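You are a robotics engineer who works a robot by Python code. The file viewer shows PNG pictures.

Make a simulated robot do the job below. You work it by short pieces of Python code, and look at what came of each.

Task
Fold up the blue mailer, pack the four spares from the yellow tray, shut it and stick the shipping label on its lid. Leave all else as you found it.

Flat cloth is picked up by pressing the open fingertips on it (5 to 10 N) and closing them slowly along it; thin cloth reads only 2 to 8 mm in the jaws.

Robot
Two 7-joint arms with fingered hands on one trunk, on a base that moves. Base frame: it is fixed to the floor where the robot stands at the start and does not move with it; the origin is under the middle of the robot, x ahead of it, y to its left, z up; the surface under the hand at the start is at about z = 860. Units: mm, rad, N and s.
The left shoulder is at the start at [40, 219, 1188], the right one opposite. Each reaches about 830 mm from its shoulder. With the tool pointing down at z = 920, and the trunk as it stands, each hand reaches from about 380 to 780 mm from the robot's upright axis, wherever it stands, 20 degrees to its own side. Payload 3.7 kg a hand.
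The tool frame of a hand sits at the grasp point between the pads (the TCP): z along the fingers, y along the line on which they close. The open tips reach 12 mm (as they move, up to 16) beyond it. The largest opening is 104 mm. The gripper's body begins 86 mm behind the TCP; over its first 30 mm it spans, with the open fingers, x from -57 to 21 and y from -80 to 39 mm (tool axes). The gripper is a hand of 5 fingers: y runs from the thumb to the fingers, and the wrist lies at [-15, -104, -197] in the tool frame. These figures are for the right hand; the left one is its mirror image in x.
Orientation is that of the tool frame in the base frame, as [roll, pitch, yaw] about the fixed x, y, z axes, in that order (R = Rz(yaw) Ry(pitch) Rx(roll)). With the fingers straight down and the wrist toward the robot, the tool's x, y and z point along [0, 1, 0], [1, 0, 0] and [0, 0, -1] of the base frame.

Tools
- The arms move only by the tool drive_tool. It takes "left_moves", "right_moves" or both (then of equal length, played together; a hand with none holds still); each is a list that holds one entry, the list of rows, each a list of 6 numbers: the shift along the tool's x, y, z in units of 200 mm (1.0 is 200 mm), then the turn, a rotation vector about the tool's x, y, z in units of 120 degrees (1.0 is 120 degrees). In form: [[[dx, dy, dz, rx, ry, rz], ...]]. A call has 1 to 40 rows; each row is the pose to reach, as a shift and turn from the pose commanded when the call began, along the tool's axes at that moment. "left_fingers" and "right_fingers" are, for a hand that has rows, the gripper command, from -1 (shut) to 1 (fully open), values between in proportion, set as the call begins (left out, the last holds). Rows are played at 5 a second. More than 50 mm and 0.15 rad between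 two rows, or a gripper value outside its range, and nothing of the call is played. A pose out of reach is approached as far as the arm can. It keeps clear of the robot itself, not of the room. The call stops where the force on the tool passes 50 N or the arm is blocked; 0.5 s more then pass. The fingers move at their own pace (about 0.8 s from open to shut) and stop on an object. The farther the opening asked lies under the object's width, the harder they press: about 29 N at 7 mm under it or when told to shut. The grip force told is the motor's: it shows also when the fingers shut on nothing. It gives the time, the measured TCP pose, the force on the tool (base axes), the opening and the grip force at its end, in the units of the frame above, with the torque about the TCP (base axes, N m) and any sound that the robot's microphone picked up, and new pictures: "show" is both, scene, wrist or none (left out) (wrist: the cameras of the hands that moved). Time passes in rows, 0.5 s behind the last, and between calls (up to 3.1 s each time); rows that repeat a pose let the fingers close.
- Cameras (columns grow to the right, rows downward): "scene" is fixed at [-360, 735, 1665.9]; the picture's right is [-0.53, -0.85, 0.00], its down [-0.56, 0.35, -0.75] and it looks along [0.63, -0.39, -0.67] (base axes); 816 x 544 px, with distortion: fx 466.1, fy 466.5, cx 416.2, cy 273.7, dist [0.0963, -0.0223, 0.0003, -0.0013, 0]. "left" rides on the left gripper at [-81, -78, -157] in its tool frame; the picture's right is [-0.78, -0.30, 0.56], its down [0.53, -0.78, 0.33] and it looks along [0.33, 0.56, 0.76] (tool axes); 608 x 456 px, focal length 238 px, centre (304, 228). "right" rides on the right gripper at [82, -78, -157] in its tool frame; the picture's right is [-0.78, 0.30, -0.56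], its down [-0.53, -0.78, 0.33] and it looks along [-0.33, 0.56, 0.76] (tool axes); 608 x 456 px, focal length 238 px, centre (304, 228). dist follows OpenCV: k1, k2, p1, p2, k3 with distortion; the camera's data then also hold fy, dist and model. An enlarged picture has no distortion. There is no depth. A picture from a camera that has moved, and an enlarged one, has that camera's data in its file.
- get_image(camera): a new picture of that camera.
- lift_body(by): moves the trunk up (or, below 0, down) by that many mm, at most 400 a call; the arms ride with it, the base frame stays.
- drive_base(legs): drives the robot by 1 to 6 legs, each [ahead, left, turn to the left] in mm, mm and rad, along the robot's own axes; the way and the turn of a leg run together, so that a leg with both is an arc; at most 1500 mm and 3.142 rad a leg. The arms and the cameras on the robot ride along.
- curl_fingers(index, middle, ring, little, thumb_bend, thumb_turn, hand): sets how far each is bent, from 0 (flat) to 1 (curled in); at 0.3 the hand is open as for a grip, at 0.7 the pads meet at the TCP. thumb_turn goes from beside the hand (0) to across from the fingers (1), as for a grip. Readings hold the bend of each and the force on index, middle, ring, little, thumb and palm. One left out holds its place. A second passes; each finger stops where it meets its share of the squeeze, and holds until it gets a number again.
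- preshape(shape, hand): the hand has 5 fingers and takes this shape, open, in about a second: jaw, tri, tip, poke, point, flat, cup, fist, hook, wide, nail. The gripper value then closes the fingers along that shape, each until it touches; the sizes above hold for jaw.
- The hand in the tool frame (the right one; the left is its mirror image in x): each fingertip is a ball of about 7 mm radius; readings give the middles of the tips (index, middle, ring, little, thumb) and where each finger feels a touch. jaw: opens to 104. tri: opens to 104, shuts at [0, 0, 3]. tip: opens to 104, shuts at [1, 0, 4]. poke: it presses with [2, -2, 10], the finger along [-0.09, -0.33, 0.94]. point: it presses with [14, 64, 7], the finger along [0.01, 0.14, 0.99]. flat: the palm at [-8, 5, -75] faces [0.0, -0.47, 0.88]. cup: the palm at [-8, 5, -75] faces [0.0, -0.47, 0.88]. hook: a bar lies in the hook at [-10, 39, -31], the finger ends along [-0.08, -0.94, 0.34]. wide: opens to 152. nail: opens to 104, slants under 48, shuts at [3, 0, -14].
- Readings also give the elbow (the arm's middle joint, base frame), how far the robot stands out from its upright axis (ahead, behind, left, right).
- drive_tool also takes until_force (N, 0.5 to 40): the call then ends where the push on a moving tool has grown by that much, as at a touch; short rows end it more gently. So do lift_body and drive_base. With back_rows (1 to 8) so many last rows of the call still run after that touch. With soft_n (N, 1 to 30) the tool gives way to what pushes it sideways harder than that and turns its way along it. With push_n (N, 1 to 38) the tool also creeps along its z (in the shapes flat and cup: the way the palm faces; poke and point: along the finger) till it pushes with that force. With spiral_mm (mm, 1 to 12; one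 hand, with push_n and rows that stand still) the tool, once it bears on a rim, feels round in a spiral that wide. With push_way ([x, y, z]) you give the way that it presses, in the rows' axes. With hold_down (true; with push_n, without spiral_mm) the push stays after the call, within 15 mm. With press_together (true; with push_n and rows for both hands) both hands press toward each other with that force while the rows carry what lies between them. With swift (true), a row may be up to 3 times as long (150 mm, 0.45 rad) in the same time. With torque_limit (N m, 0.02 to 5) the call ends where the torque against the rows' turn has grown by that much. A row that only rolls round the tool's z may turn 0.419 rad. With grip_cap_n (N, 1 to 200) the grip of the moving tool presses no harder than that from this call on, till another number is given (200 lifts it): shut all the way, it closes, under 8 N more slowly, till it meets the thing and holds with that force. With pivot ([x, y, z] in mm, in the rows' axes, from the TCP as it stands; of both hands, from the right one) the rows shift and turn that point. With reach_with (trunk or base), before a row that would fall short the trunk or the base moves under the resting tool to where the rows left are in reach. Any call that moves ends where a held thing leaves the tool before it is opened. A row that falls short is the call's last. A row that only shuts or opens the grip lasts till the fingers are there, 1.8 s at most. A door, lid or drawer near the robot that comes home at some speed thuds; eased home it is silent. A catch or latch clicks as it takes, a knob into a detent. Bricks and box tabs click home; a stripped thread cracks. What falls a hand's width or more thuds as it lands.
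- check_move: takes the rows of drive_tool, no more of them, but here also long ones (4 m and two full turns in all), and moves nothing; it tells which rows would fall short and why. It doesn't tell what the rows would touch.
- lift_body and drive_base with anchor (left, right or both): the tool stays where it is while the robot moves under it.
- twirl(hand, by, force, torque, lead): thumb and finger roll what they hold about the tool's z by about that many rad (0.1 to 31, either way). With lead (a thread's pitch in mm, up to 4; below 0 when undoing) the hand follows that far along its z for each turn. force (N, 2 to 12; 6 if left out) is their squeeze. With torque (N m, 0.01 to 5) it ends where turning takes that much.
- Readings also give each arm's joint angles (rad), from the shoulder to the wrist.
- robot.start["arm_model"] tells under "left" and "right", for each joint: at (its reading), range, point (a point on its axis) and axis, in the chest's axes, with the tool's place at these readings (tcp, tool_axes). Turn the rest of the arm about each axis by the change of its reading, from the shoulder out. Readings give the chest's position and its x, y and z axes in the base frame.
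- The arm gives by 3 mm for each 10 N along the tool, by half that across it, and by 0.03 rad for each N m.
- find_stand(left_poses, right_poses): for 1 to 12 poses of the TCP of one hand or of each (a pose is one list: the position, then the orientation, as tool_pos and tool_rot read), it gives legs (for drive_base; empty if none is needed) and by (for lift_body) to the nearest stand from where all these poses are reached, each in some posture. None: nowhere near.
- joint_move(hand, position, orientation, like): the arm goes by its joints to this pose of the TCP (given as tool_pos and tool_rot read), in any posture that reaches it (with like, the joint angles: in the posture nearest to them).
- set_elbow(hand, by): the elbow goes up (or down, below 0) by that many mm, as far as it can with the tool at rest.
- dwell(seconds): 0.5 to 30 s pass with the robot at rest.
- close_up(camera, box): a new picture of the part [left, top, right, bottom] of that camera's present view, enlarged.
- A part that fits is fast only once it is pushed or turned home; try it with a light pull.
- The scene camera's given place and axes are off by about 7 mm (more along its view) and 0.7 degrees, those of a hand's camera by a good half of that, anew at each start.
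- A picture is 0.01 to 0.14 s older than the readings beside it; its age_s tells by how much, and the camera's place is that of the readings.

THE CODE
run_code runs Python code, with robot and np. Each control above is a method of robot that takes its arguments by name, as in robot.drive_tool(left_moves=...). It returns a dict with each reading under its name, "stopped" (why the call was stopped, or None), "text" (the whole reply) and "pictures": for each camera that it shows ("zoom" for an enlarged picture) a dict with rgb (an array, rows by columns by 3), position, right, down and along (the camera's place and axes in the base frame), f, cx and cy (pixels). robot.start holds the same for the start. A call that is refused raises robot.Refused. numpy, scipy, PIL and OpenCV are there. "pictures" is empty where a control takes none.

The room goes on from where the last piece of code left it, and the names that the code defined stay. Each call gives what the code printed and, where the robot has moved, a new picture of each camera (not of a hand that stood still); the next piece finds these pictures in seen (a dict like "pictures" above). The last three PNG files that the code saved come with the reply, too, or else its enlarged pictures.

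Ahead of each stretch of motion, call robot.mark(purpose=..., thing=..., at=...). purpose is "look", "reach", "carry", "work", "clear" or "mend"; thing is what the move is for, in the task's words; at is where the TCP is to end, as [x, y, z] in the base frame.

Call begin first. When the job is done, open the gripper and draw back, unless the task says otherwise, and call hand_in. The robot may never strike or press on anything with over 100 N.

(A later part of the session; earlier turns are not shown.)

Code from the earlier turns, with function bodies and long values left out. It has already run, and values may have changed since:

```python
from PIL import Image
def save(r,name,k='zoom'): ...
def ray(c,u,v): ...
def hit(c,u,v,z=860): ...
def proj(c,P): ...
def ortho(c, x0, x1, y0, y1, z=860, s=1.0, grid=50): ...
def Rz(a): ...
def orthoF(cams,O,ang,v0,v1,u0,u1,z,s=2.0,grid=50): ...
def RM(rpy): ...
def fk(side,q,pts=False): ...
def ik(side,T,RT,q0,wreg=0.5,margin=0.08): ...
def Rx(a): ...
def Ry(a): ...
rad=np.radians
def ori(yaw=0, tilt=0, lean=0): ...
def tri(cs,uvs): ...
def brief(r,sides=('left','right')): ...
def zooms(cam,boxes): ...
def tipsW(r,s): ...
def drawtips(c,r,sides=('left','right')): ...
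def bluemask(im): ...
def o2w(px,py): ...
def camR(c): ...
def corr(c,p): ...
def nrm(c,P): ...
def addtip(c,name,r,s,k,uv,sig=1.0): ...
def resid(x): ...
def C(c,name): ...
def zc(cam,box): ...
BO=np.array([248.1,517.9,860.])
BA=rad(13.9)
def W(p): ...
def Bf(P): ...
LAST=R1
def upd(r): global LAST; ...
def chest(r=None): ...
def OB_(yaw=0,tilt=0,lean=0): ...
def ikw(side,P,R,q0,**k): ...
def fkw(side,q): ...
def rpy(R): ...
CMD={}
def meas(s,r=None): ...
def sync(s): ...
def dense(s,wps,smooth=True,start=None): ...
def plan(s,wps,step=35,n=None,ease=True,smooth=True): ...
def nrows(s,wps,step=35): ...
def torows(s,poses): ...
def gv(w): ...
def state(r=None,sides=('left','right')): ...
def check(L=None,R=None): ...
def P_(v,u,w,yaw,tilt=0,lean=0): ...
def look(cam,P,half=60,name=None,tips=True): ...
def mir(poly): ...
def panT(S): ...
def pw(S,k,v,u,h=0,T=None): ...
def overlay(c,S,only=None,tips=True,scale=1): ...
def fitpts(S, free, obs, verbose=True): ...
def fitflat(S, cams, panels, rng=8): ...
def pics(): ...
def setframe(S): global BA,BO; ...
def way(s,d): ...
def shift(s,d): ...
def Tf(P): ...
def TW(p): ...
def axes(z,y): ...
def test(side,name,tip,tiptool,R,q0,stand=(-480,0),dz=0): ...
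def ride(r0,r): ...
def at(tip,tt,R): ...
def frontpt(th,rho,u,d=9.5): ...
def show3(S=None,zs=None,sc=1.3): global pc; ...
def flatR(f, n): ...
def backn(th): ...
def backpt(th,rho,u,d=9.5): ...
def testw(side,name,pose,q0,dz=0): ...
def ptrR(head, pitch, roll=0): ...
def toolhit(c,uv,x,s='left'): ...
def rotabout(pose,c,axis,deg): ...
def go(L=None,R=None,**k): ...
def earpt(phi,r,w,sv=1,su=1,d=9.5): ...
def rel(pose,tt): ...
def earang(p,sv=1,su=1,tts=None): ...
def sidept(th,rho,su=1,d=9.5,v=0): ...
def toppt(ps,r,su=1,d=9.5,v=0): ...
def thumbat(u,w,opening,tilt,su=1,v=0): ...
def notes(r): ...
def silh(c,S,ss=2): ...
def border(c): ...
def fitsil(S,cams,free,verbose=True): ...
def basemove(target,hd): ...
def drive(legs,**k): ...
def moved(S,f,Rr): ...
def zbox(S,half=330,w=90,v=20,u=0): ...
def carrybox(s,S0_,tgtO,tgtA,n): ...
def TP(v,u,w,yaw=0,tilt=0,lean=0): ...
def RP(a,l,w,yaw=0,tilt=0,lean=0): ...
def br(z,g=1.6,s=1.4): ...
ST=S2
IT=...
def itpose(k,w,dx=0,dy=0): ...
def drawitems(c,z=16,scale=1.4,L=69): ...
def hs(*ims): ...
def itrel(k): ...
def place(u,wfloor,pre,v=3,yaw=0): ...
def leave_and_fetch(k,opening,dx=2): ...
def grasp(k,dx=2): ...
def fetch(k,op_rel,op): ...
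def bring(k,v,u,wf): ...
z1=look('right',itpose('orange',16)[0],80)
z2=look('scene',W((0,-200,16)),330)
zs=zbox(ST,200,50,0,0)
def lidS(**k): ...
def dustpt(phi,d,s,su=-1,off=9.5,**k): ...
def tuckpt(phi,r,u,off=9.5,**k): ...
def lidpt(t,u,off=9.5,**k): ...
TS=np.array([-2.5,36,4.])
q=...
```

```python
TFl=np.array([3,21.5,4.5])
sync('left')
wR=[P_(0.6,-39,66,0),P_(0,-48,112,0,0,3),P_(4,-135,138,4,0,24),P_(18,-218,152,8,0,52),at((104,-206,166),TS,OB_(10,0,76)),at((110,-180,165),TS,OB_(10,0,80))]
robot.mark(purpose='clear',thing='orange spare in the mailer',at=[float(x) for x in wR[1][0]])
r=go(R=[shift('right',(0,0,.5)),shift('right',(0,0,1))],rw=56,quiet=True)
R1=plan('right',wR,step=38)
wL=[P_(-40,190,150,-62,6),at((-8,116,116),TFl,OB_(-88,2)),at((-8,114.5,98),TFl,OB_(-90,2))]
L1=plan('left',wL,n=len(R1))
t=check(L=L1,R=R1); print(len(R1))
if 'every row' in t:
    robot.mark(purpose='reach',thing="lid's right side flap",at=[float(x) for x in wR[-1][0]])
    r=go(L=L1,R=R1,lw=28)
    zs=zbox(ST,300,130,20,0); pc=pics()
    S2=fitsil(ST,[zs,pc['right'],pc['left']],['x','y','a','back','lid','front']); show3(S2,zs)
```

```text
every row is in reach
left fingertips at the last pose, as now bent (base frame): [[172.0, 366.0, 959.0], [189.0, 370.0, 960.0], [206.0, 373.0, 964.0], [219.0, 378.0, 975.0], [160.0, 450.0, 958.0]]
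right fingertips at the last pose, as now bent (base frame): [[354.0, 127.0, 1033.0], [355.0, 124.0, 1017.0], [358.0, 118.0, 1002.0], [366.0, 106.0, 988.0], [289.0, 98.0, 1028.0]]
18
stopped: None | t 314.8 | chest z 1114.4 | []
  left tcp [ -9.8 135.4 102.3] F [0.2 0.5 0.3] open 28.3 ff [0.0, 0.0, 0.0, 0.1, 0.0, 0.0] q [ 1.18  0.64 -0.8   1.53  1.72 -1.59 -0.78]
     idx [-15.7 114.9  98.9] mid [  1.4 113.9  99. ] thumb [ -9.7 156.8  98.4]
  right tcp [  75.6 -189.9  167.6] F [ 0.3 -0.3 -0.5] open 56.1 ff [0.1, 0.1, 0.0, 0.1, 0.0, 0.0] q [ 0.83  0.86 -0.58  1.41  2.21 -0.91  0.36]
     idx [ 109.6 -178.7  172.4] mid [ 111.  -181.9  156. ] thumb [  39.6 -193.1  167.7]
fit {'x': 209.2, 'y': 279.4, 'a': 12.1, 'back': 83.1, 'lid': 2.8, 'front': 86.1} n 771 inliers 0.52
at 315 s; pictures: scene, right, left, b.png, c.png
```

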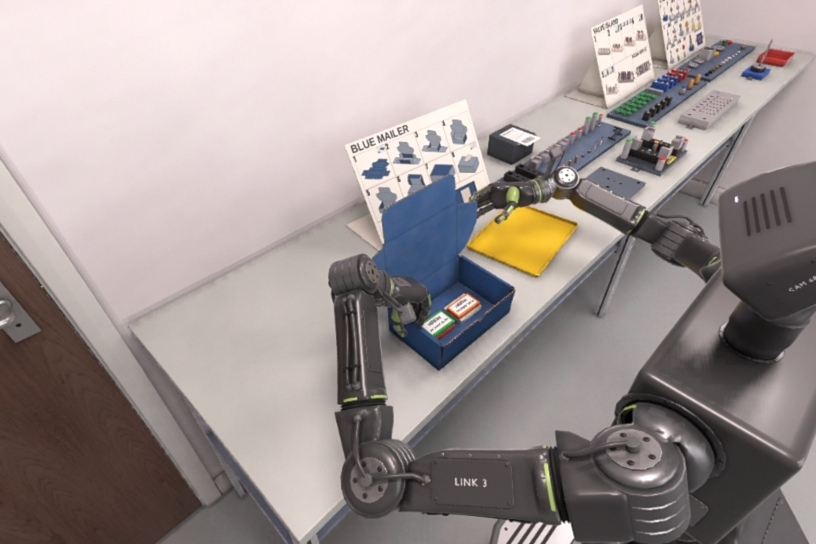

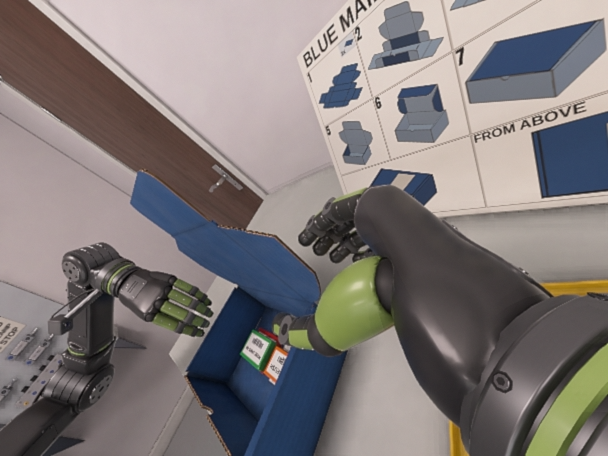

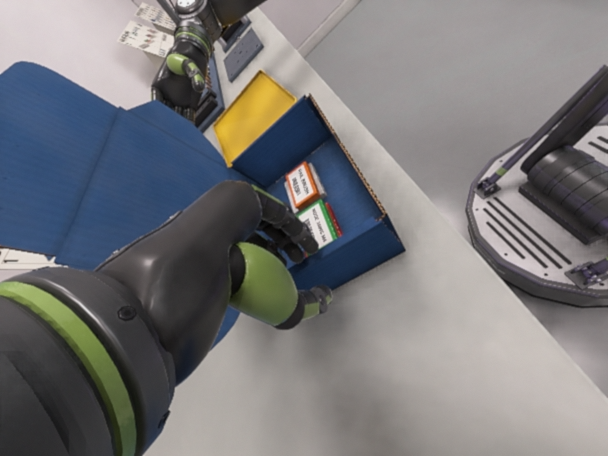

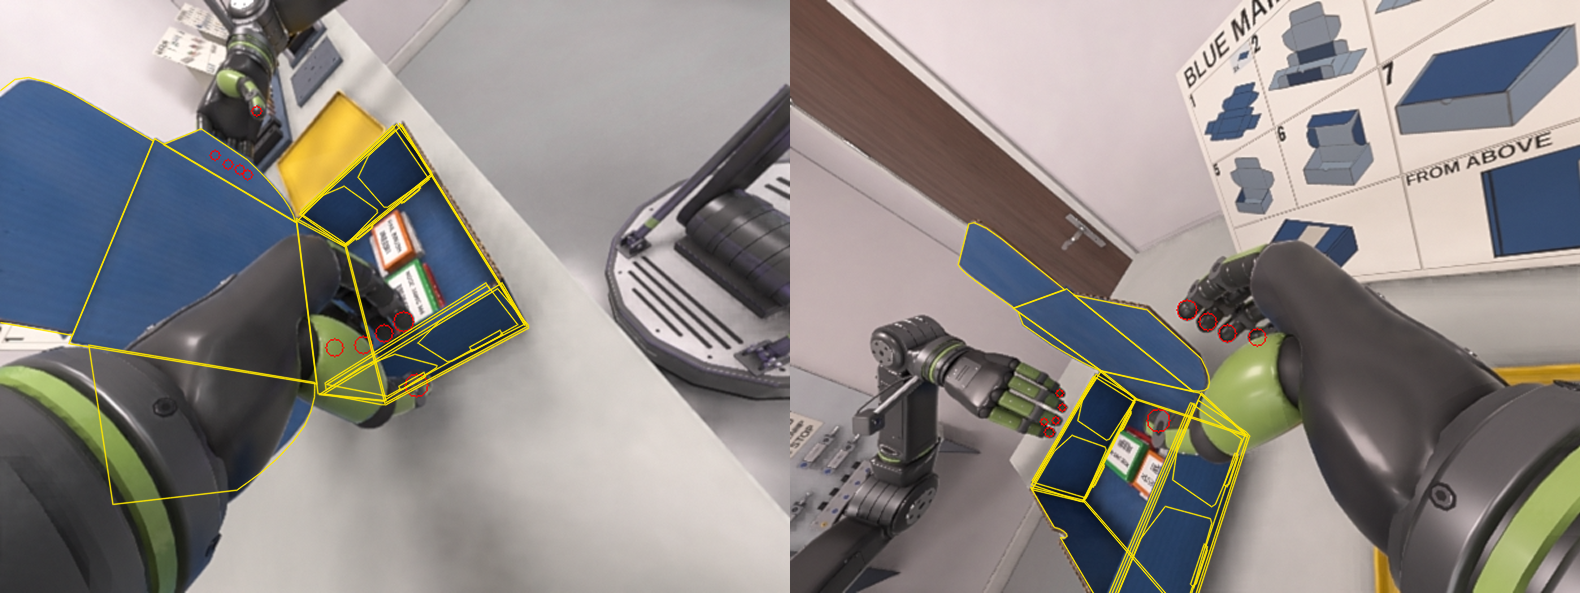

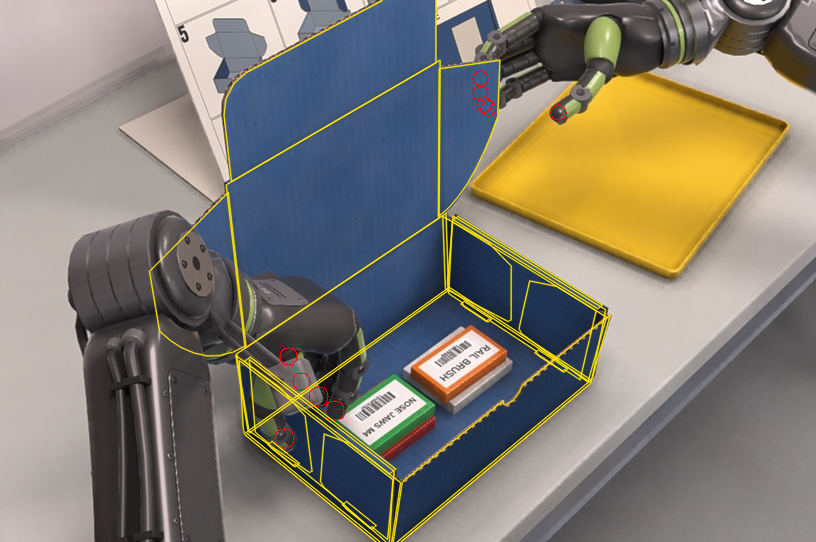

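```python
ST.update(x=S2['x'],y=S2['y'],a=S2['a'],back=83.6,lid=2.1); setframe(ST)
w=at((-8,115.7,93),TFl,OB_(-90,2))
robot.mark(purpose='work',thing='blue mailer (hold it down)',at=[float(x) for x in w[0]])
r=go(L=[w]*6,push_n=15,hold_down=True)
print(LAST.get('left_touch'))
z1=look('left',W((-8,115,84)),60,'a.png')
```

```text
stopped: None | t 316.3 | chest z 1114.4 | []
  left tcp [-10.6 134.7  94.3] F [ 0.1 -0.6 14.1] open 30.2 ff [13.5, 1.0, 0.0, 0.1, 0.0, 0.0] q [ 1.16  0.64 -0.79  1.52  1.72 -1.58 -0.82]
     idx [-17.7 114.   92.8] mid [  0.5 113.9  92.6] thumb [-10.5 156.   90.1]
  right tcp [  75.7 -190.9  167.6] F [ 0.5 -0.2  0.1] open 56.1 ff [0.0, 0.0, 0.0, 0.0, 0.0, 0.0] q [ 0.84  0.86 -0.59  1.4   2.2  -0.92  0.35]
     idx [ 109.7 -179.6  172.4] mid [ 111.1 -182.7  156.1] thumb [  39.8 -194.3  167.6]
[[-9.8, 21.6, 11.7], [7.4, 18.9, 11.0], None, None, None]
at 316 s; pictures: scene, left, a.png
```

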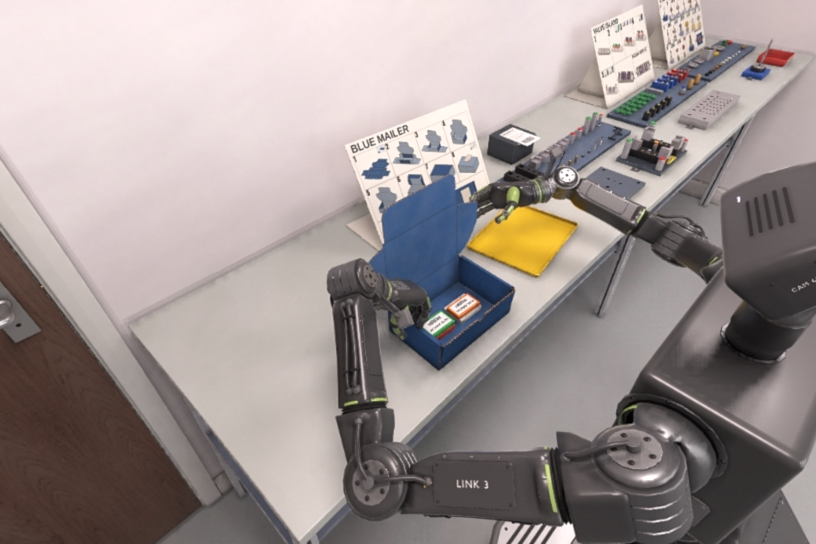

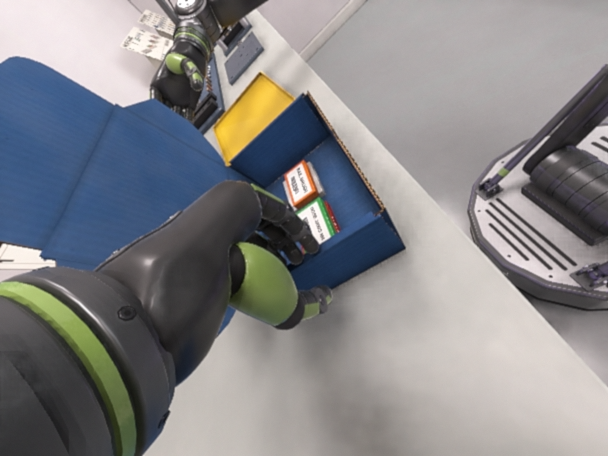

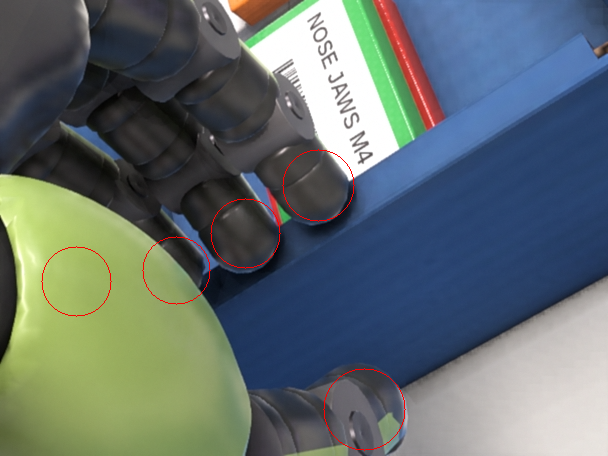

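```python
wps=[at(dustpt(p,d,84),TS,OB_(y,0,l)) for p,d,y,l in ((-2,57,10,80),(25,55,9,80),(50,52,7,81),(75,49,5,82),(100,46,1,82))]
R1=plan('right',wps,step=16); t=check(R=R1); print(len(R1))
if 'every row' in t:
    robot.mark(purpose='work',thing="lid's right side flap",at=[float(x) for x in wps[-1][0]])
    r=go(R=R1)
    S2=lidS(dustR=100); zs=zbox(ST,260,150,30,-20); pc=pics()
    S2=fitsil(S2,[zs,pc['right'],pc['left']],['back','lid','dustR']); show3(S2,zs)
    print(LAST.get('right_touch'))
```

```text
every row is in reach
right fingertips at the last pose, as now bent (base frame): [[274.0, 184.0, 1037.0], [275.0, 181.0, 1021.0], [276.0, 175.0, 1005.0], [283.0, 162.0, 991.0], [206.0, 166.0, 1032.0]]
10
stopped: None | t 318.7 | chest z 1114.7 | []
  left tcp [-11.4 135.6  95.4] F [-0.8  0.6 15.7] open 28.6 ff [14.9, 0.1, 0.0, 0.0, 0.0, 0.1] q [ 1.16  0.64 -0.8   1.52  1.72 -1.58 -0.82]
     idx [-17.3 114.7  92.6] mid [ -0.8 114.   93.4] thumb [-11.3 156.9  91.2]
  right tcp [  11.4 -113.1  171.7] F [ 1.1 -0.1  0.3] open 55.9 ff [0.1, 0.6, 1.2, 0.1, 0.0, 0.0] q [ 0.79  1.06 -0.83  1.96  1.8  -0.32  0.94]
     idx [  46.7 -107.5  176.8] mid [  47.7 -110.3  160.3] thumb [ -24.6 -110.7  171.8]
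fit {'back': 90.3, 'lid': -2.3, 'dustR': 78.9} n 722 inliers 0.1
[None, [-11.6, 28.0, 5.0], [-29.1, 31.4, 1.4], None, None]
at 319 s; pictures: scene, right, b.png, c.png
```

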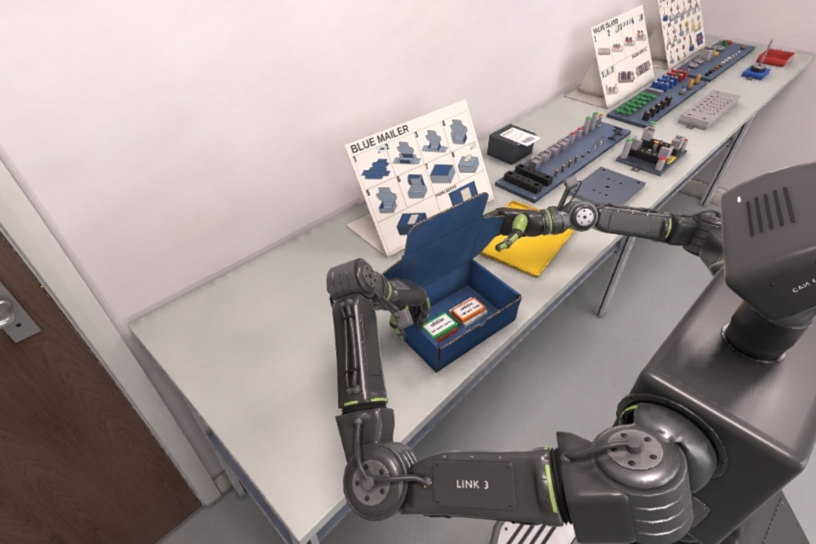

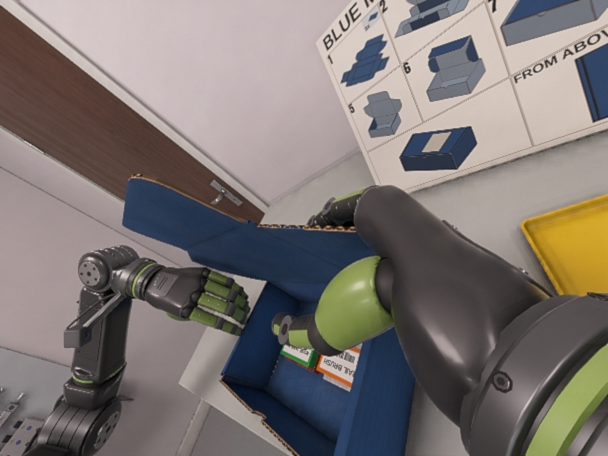

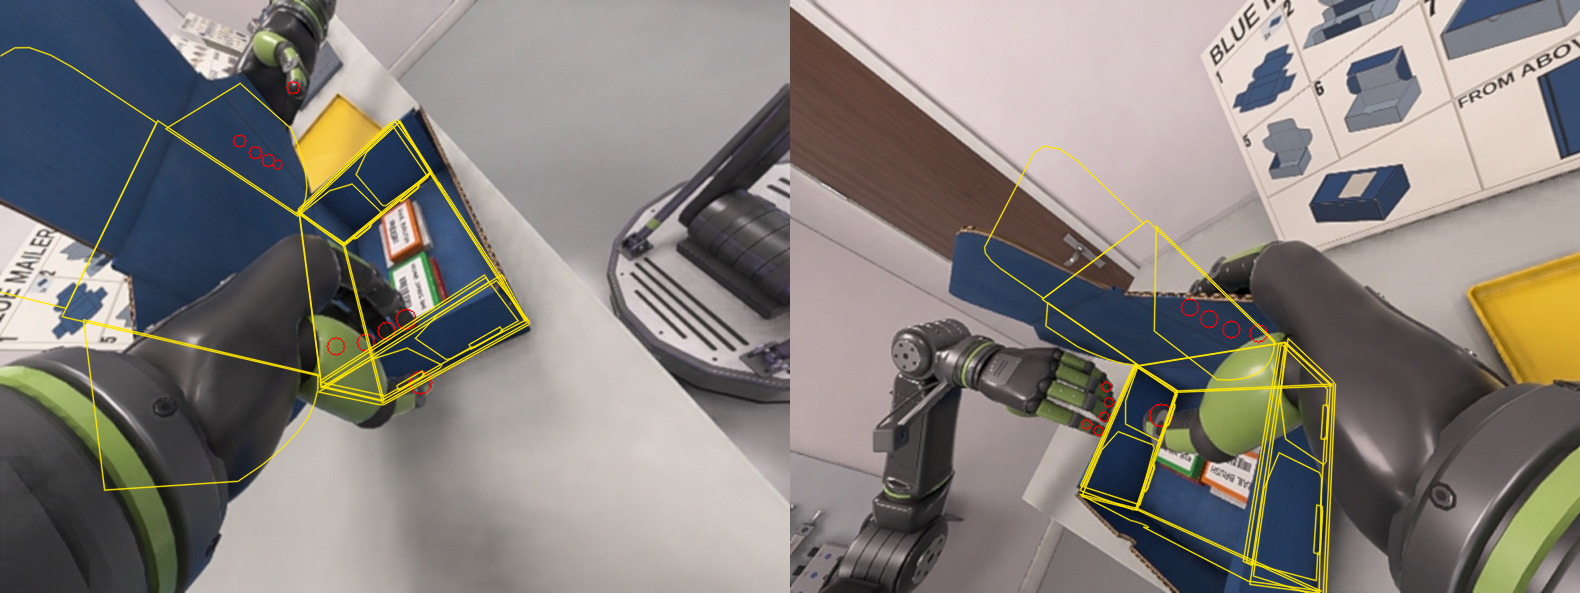

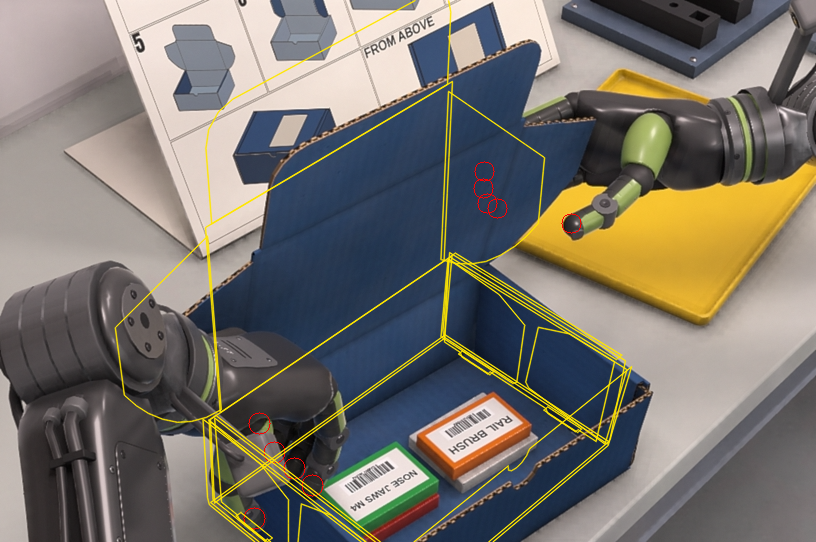

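```python
best=None
for da,lid_,d_ in ((-7,12,15),(-8,18,10),(-6,20,25)):
    S2=lidS(dustR=d_,lid=lid_,back=89); S2['a']+=da
    c=W((-17,114,0)); O=c+Rz(rad(da))@(BO-c); S2['x'],S2['y']=O[:2]
    S2=fitsil(S2,[zs,pc['right'],pc['left']],['x','y','a','back','lid','dustR','tuck','dustL'])
show3(S2,zs); print(Tf((S2['x'],S2['y'],860)))
r=upd(robot.dwell(seconds=0.5)) if False else None
```

```text
fit {'x': 197.6, 'y': 276.1, 'a': 6.5, 'back': 89.9, 'lid': 11.5, 'dustR': 6.9, 'tuck': -1.3, 'dustL': -1.0} n 695 inliers 0.44
fit {'x': 197.2, 'y': 276.7, 'a': 6.4, 'back': 88.1, 'lid': 13.8, 'dustR': 9.2, 'tuck': 5.2, 'dustL': 2.0} n 695 inliers 0.37
fit {'x': 197.1, 'y': 276.7, 'a': 6.4, 'back': 87.8, 'lid': 14.1, 'dustR': 9.5, 'tuck': 5.7, 'dustL': 2.2} n 695 inliers 0.36
[-107.40343397 -221.88720654    0.        ]
at 319 s; pictures: b.png, c.png
```

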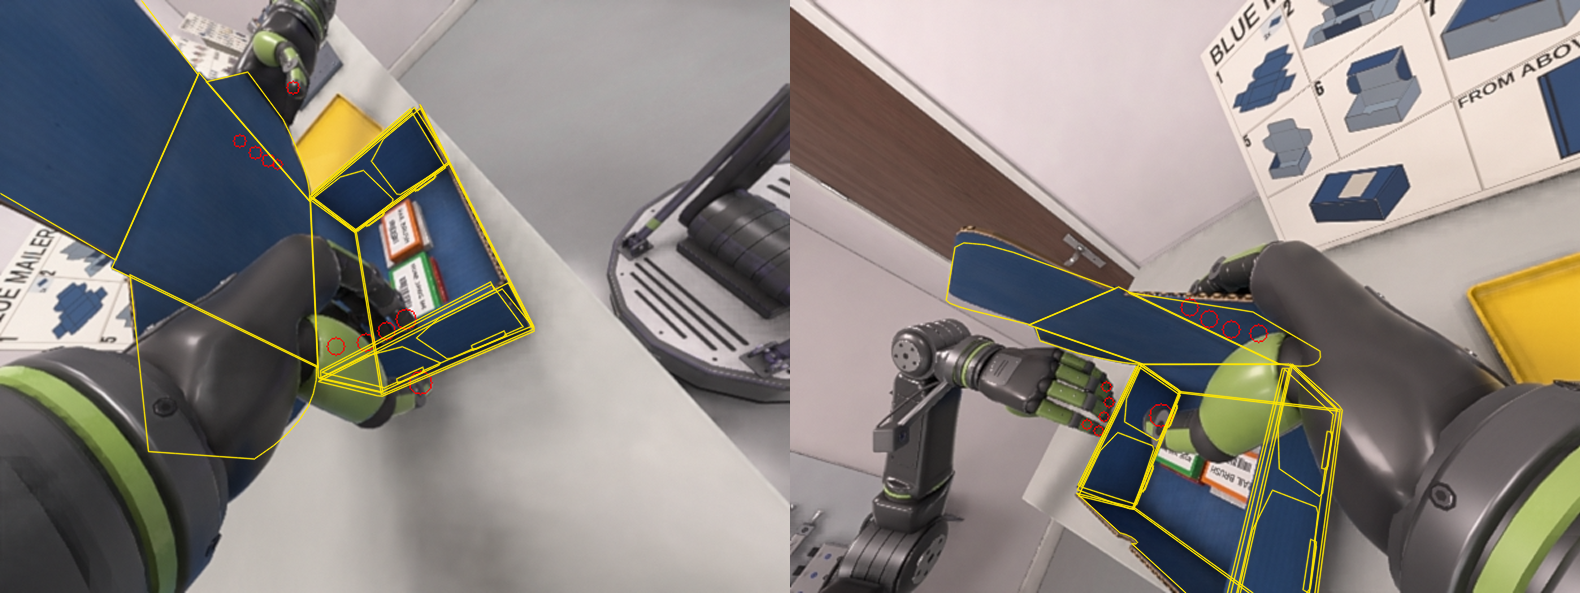

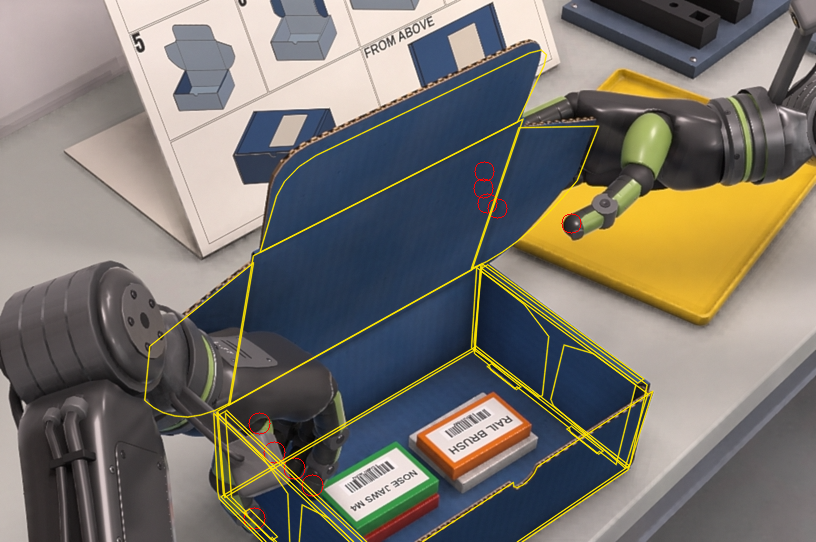

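```python
ST.update(x=197.4,y=276.4,a=6.4,back=87,lid=1,dustR=0,tuck=0,dustL=0); setframe(ST); sync('left'); state()
def dustP(phi,d,s,su,yaw,lean=65,**k): return (W(dustpt(phi,d,s,su,0,**k)),OB_(-su*yaw,0,-su*lean))
def tuckP(phi,r,u,tilt,yaw=0,**k): return (W(tuckpt(phi,r,u,0,**k)),OB_(yaw,tilt))
wR=[dustP(0,58,92,-1,0)]
wL=[shift('left',(-4,4,22)),P_(-18,140,200,-68,8),P_(20,90,315,-30,14),tuckP(0,104,40,12,-4)]
L1=plan('left',wL,step=42); R1=plan('right',wR,n=5)
L1=[CMD['left']]*2+L1
t=check(L=L1,R=R1+[R1[-1]]*(len(L1)-5)); print(len(L1))
if 'every row' in t:
    robot.mark(purpose='mend',thing="lid's flaps",at=[float(x) for x in wL[-1][0]])
    r=go(L=L1,R=R1,lw=46)
    zs=zbox(ST,330,170,30,0); pc=pics()
    S2=fitsil(ST,[zs,pc['right'],pc['left']],['x','y','a','back','lid','dustR','tuck','dustL']); show3(S2,zs)
```

```text
stopped: None | t 318.7 | chest z 1114.7 | []
  left tcp [-12.7 135.5  95.4] F [-0.8  0.5 15.7] open 28.6 ff [14.9, 0.1, 0.0, 0.0, 0.0, 0.1] q [ 1.16  0.64 -0.8   1.52  1.72 -1.58 -0.82]
     idx [-16.5 114.1  92.6] mid [  0.  115.   93.4] thumb [-14.7 156.7  91.2]
  right tcp [  34.7 -109.7  171.7] F [ 1.1 -0.   0.3] open 55.9 ff [0.1, 0.6, 1.2, 0.1, 0.0, 0.0] q [ 0.79  1.06 -0.83  1.96  1.8  -0.32  0.94]
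     idx [  69.3 -100.7  176.8] mid [  70.5 -103.4  160.3] thumb [  -1.4 -110.9  171.8]
every row is in reach
left fingertips at the last pose, as now bent (base frame): [[303.0, 318.0, 1190.0], [304.0, 335.0, 1191.0], [303.0, 352.0, 1194.0], [302.0, 365.0, 1208.0], [262.0, 322.0, 1183.0]]
right fingertips at the last pose, as now bent (base frame): [[333.0, 132.0, 1038.0], [334.0, 125.0, 1023.0], [336.0, 114.0, 1009.0], [340.0, 97.0, 1000.0], [263.0, 120.0, 1033.0]]
17
stopped: None | t 322.7 | chest z 1112.3 | []
  left tcp [ 89.2  37.7 329.6] F [-0.3 -0.3  0.7] open 46.2 ff [0.0, 0.0, 0.1, 0.0, 0.0, 0.1] q [ 1.78  0.26 -1.02  1.4   0.99 -1.65  0.76]
     idx [119.1  29.7 331.7] mid [119.8  46.9 331.8] thumb [ 60.   40.1 319.9]
  right tcp [  84.1 -162.8  174.4] F [-0.7  0.3  0.5] open 55.9 ff [0.1, 0.0, 0.0, 0.1, 0.0, 0.0] q [ 1.04  1.12 -0.92  1.86  1.57 -0.56  1.12]
     idx [ 119.5 -156.7  177.9] mid [ 120.4 -164.1  162.9] thumb [  48.1 -159.8  173.5]
fit {'x': 199.5, 'y': 276.7, 'a': 5.7, 'back': 91.8, 'lid': 1.1, 'dustR': 0.7, 'tuck': -0.4, 'dustL': 0.8} n 905 inliers 0.4
at 323 s; pictures: scene, right, left, b.png, c.png
```

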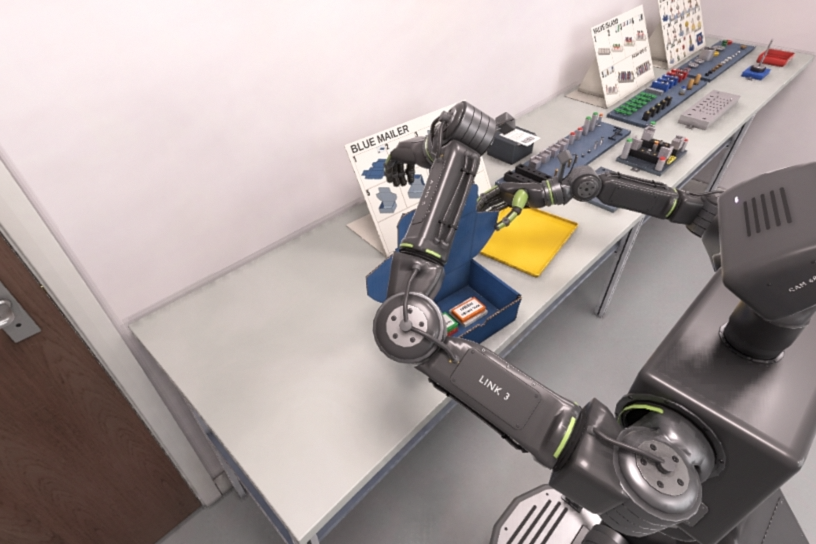

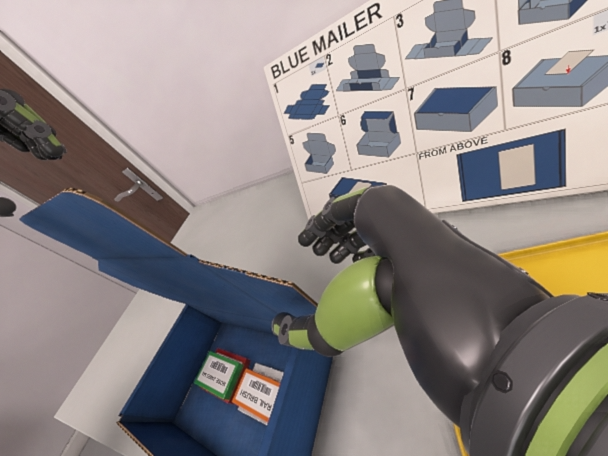

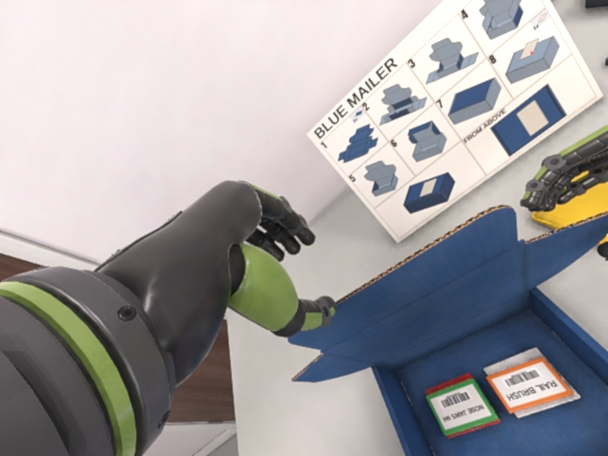

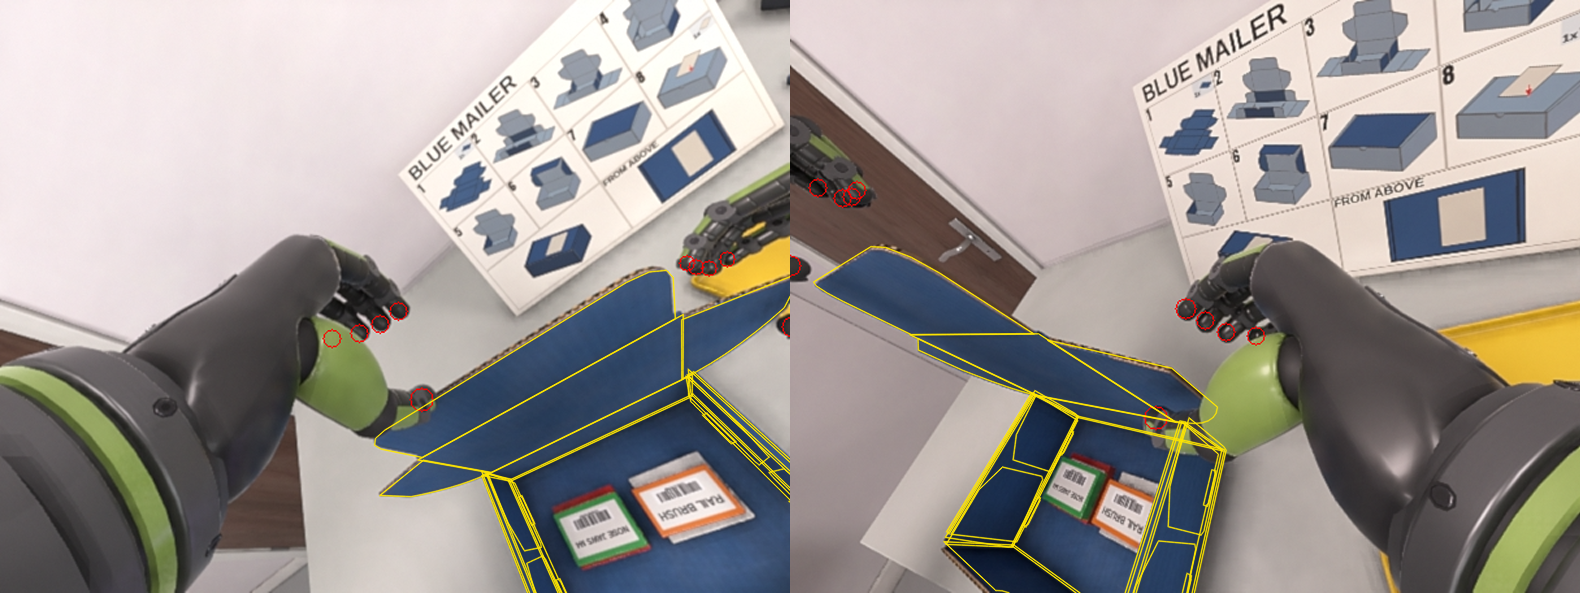

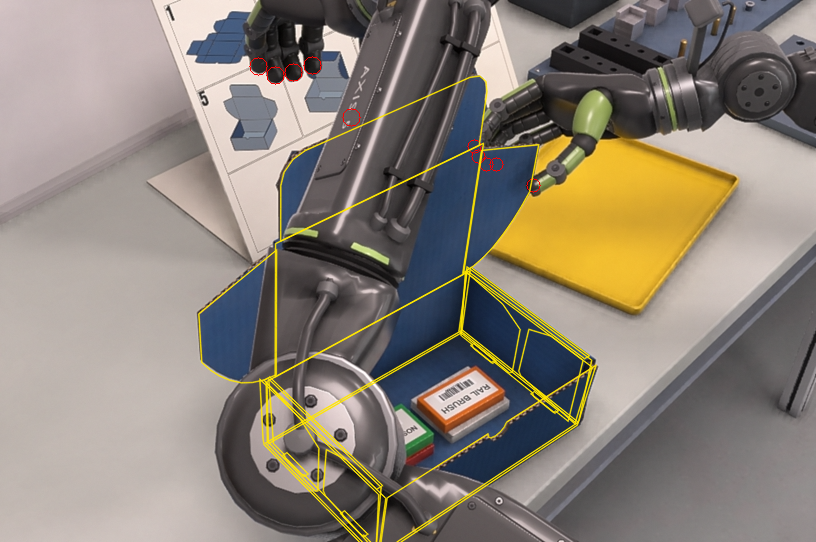

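```python
S2=fitsil(S2,[zs,pc['right'],pc['left']],['x','y','a','back','lid','front'])
ST=S2; ST.update(dustR=0,dustL=0,tuck=0); setframe(ST)
g=tuckP(0,52,40,14,-2); print(np.round(Bf(g[0])))
L1=plan('left',[tuckP(0,92,40,13,-3),g],n=5); R1=plan('right',[dustP(0,58,92,-1,0)],n=5)
robot.mark(purpose='reach',thing="lid's tuck flap",at=[float(x) for x in g[0]])
r=go(L=L1,R=R1)
r=go(L=[g]*6,lw=0,grip_cap_n=18)
print(LAST.get('left_touch'),LAST['left_gripper_force'])
zs=zbox(ST,330,170,30,0); show3(ST,zs)
```

```text
fit {'x': 200.1, 'y': 276.7, 'a': 5.8, 'back': 92.2, 'lid': 0.8, 'front': 83.6} n 928 inliers 0.39
[ 63.  40. 284.]
stopped: None | t 324.1 | chest z 1112.3 | []
  left tcp [ 63.   39.6 284. ] F [0.2 0.9 0.3] open 46.2 ff [0.0, 0.0, 0.0, 0.1, 0.1, 0.0] q [ 1.67  0.35 -1.04  1.66  0.91 -1.66  0.92]
     idx [ 93.1  32.8 287.4] mid [ 93.1  50.  287.3] thumb [ 34.2  40.7 273.1]
  right tcp [  69.3 -165.2  174.6] F [-0.2  0.7 -0.3] open 55.9 ff [0.0, 0.1, 0.0, 0.1, 0.1, 0.0] q [ 1.02  1.17 -0.92  1.93  1.52 -0.54  1.19]
     idx [ 104.7 -158.9  178. ] mid [ 105.6 -166.3  163. ] thumb [  33.3 -162.3  173.8]
stopped: None | t 327.5 | chest z 1112.3 | []
  left tcp [ 63.   39.2 283.9] F [-0.1  0.9 -1. ] open 0.1 ff [8.9, 3.8, 2.5, 0.8, 16.0, 0.1] q [ 1.67  0.35 -1.04  1.65  0.92 -1.66  0.91]
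     idx [ 67.4  35.2 280.8] mid [ 66.   49.8 281.4] thumb [ 54.7  39.8 280.2]
  right tcp [  69.5 -165.3  174.5] F [-0.2 -0.2 -0.8] open 55.9 ff [0.0, 0.1, 0.1, 0.0, 0.1, 0.0] q [ 1.02  1.17 -0.92  1.93  1.53 -0.54  1.18]
     idx [ 104.9 -159.   177.9] mid [ 105.8 -166.4  162.9] thumb [  33.5 -162.4  173.7]
[[-4.8, -1.4, 2.2], [9.9, -3.6, 2.1], [25.7, -4.0, -0.3], [41.9, -3.4, -13.0], [0.2, -5.3, 3.7]] 18.0
at 328 s; pictures: scene, right, left, b.png, c.png
```

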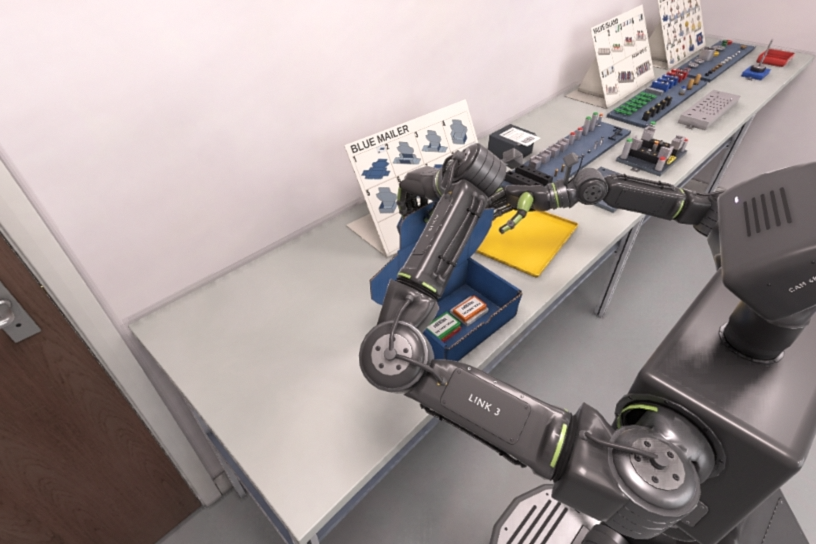

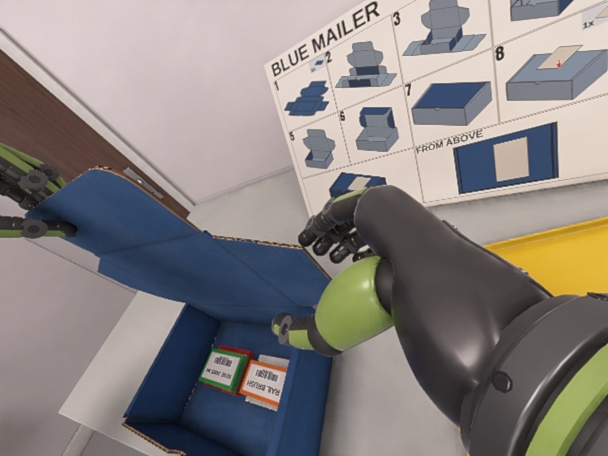

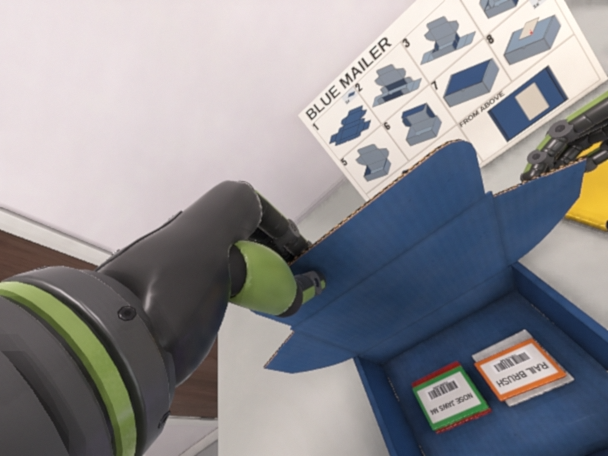

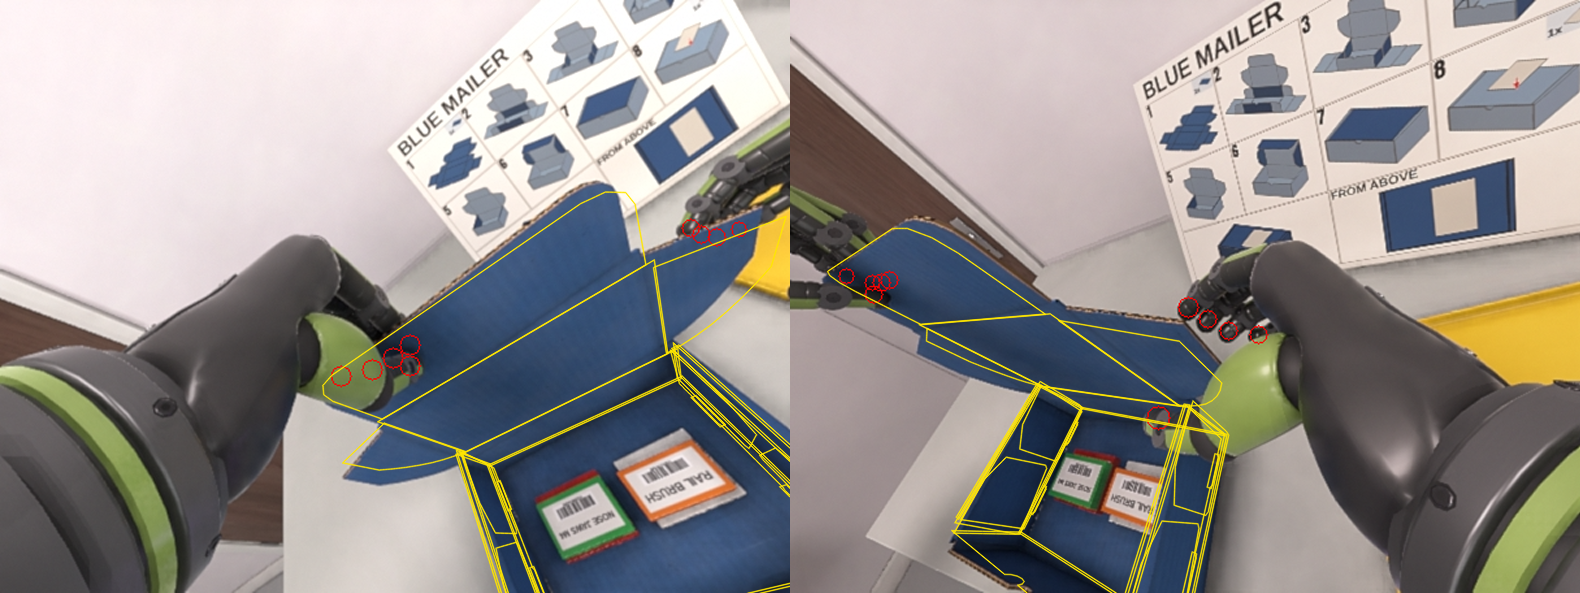

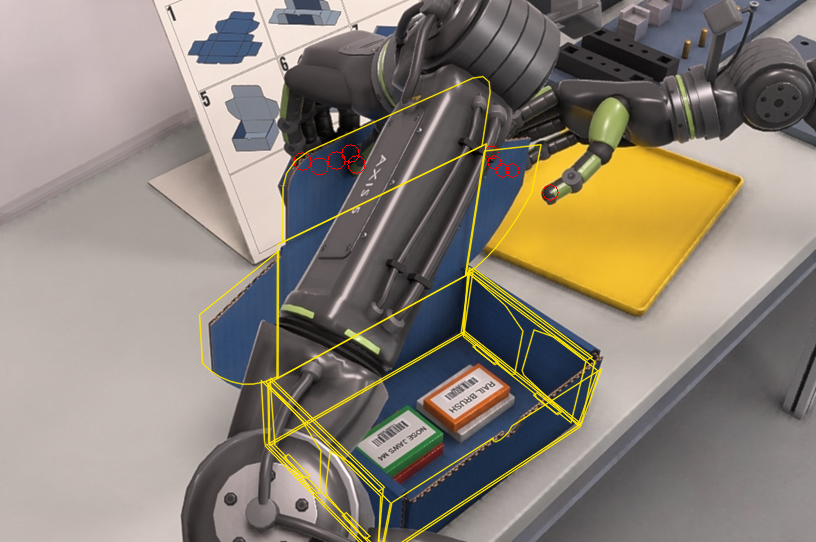

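```python
S2=dict(ST); S2['a']+=5; S2['y']-=2
S2=fitsil(S2,[zs,pc['right'],pc['left']],['x','y','a','back','lid','tuck','front','dustR','dustL']); show3(S2,zs)
ST=S2; setframe(ST); state()
T=panT(ST); Rt,tt=T['tuck']; P,R=meas('left')
for t_ in [(0,0,0)]+LAST['left_fingertips']: print(np.round(Rt.T@(P+R@np.array(t_)-tt)-[307,0,0],1))
print(np.round(Rz(-BA)@R,2))
```

```text
fit {'x': 198.1, 'y': 271.5, 'a': 9.9, 'back': 90.7, 'lid': 2.0, 'tuck': -1.5, 'front': 86.2, 'dustR': -0.6, 'dustL': 0.9} n 960 inliers 0.41
stopped: None | t 327.5 | chest z 1112.3 | []
  left tcp [ 68.6  39.3 283.9] F [-0.   0.9 -1. ] open 0.1 ff [8.9, 3.8, 2.5, 0.8, 16.0, 0.1] q [ 1.67  0.35 -1.04  1.65  0.92 -1.66  0.91]
     idx [ 72.6  35.1 280.8] mid [ 72.3  49.7 281.4] thumb [ 60.3  40.5 280.2]
  right tcp [  60.3 -165.1  174.5] F [-0.2 -0.2 -0.8] open 55.9 ff [0.0, 0.1, 0.1, 0.0, 0.1, 0.0] q [ 1.02  1.17 -0.92  1.93  1.53 -0.54  1.18]
     idx [  96.1 -161.4  177.9] mid [  96.5 -168.9  162.9] thumb [  24.6 -159.6  173.7]
[52.1 39.3 -1.5]
[48.8 35.1 -5.4]
[49.5 49.7 -5.1]
[51.6 65.5 -6. ]
[64.3 82.2 -6. ]
[48.5 40.5  6.9]
[[ 0.11  0.96  0.24]
 [ 0.99 -0.11 -0.02]
 [ 0.01  0.24 -0.97]]
at 328 s; pictures: b.png, c.png
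```

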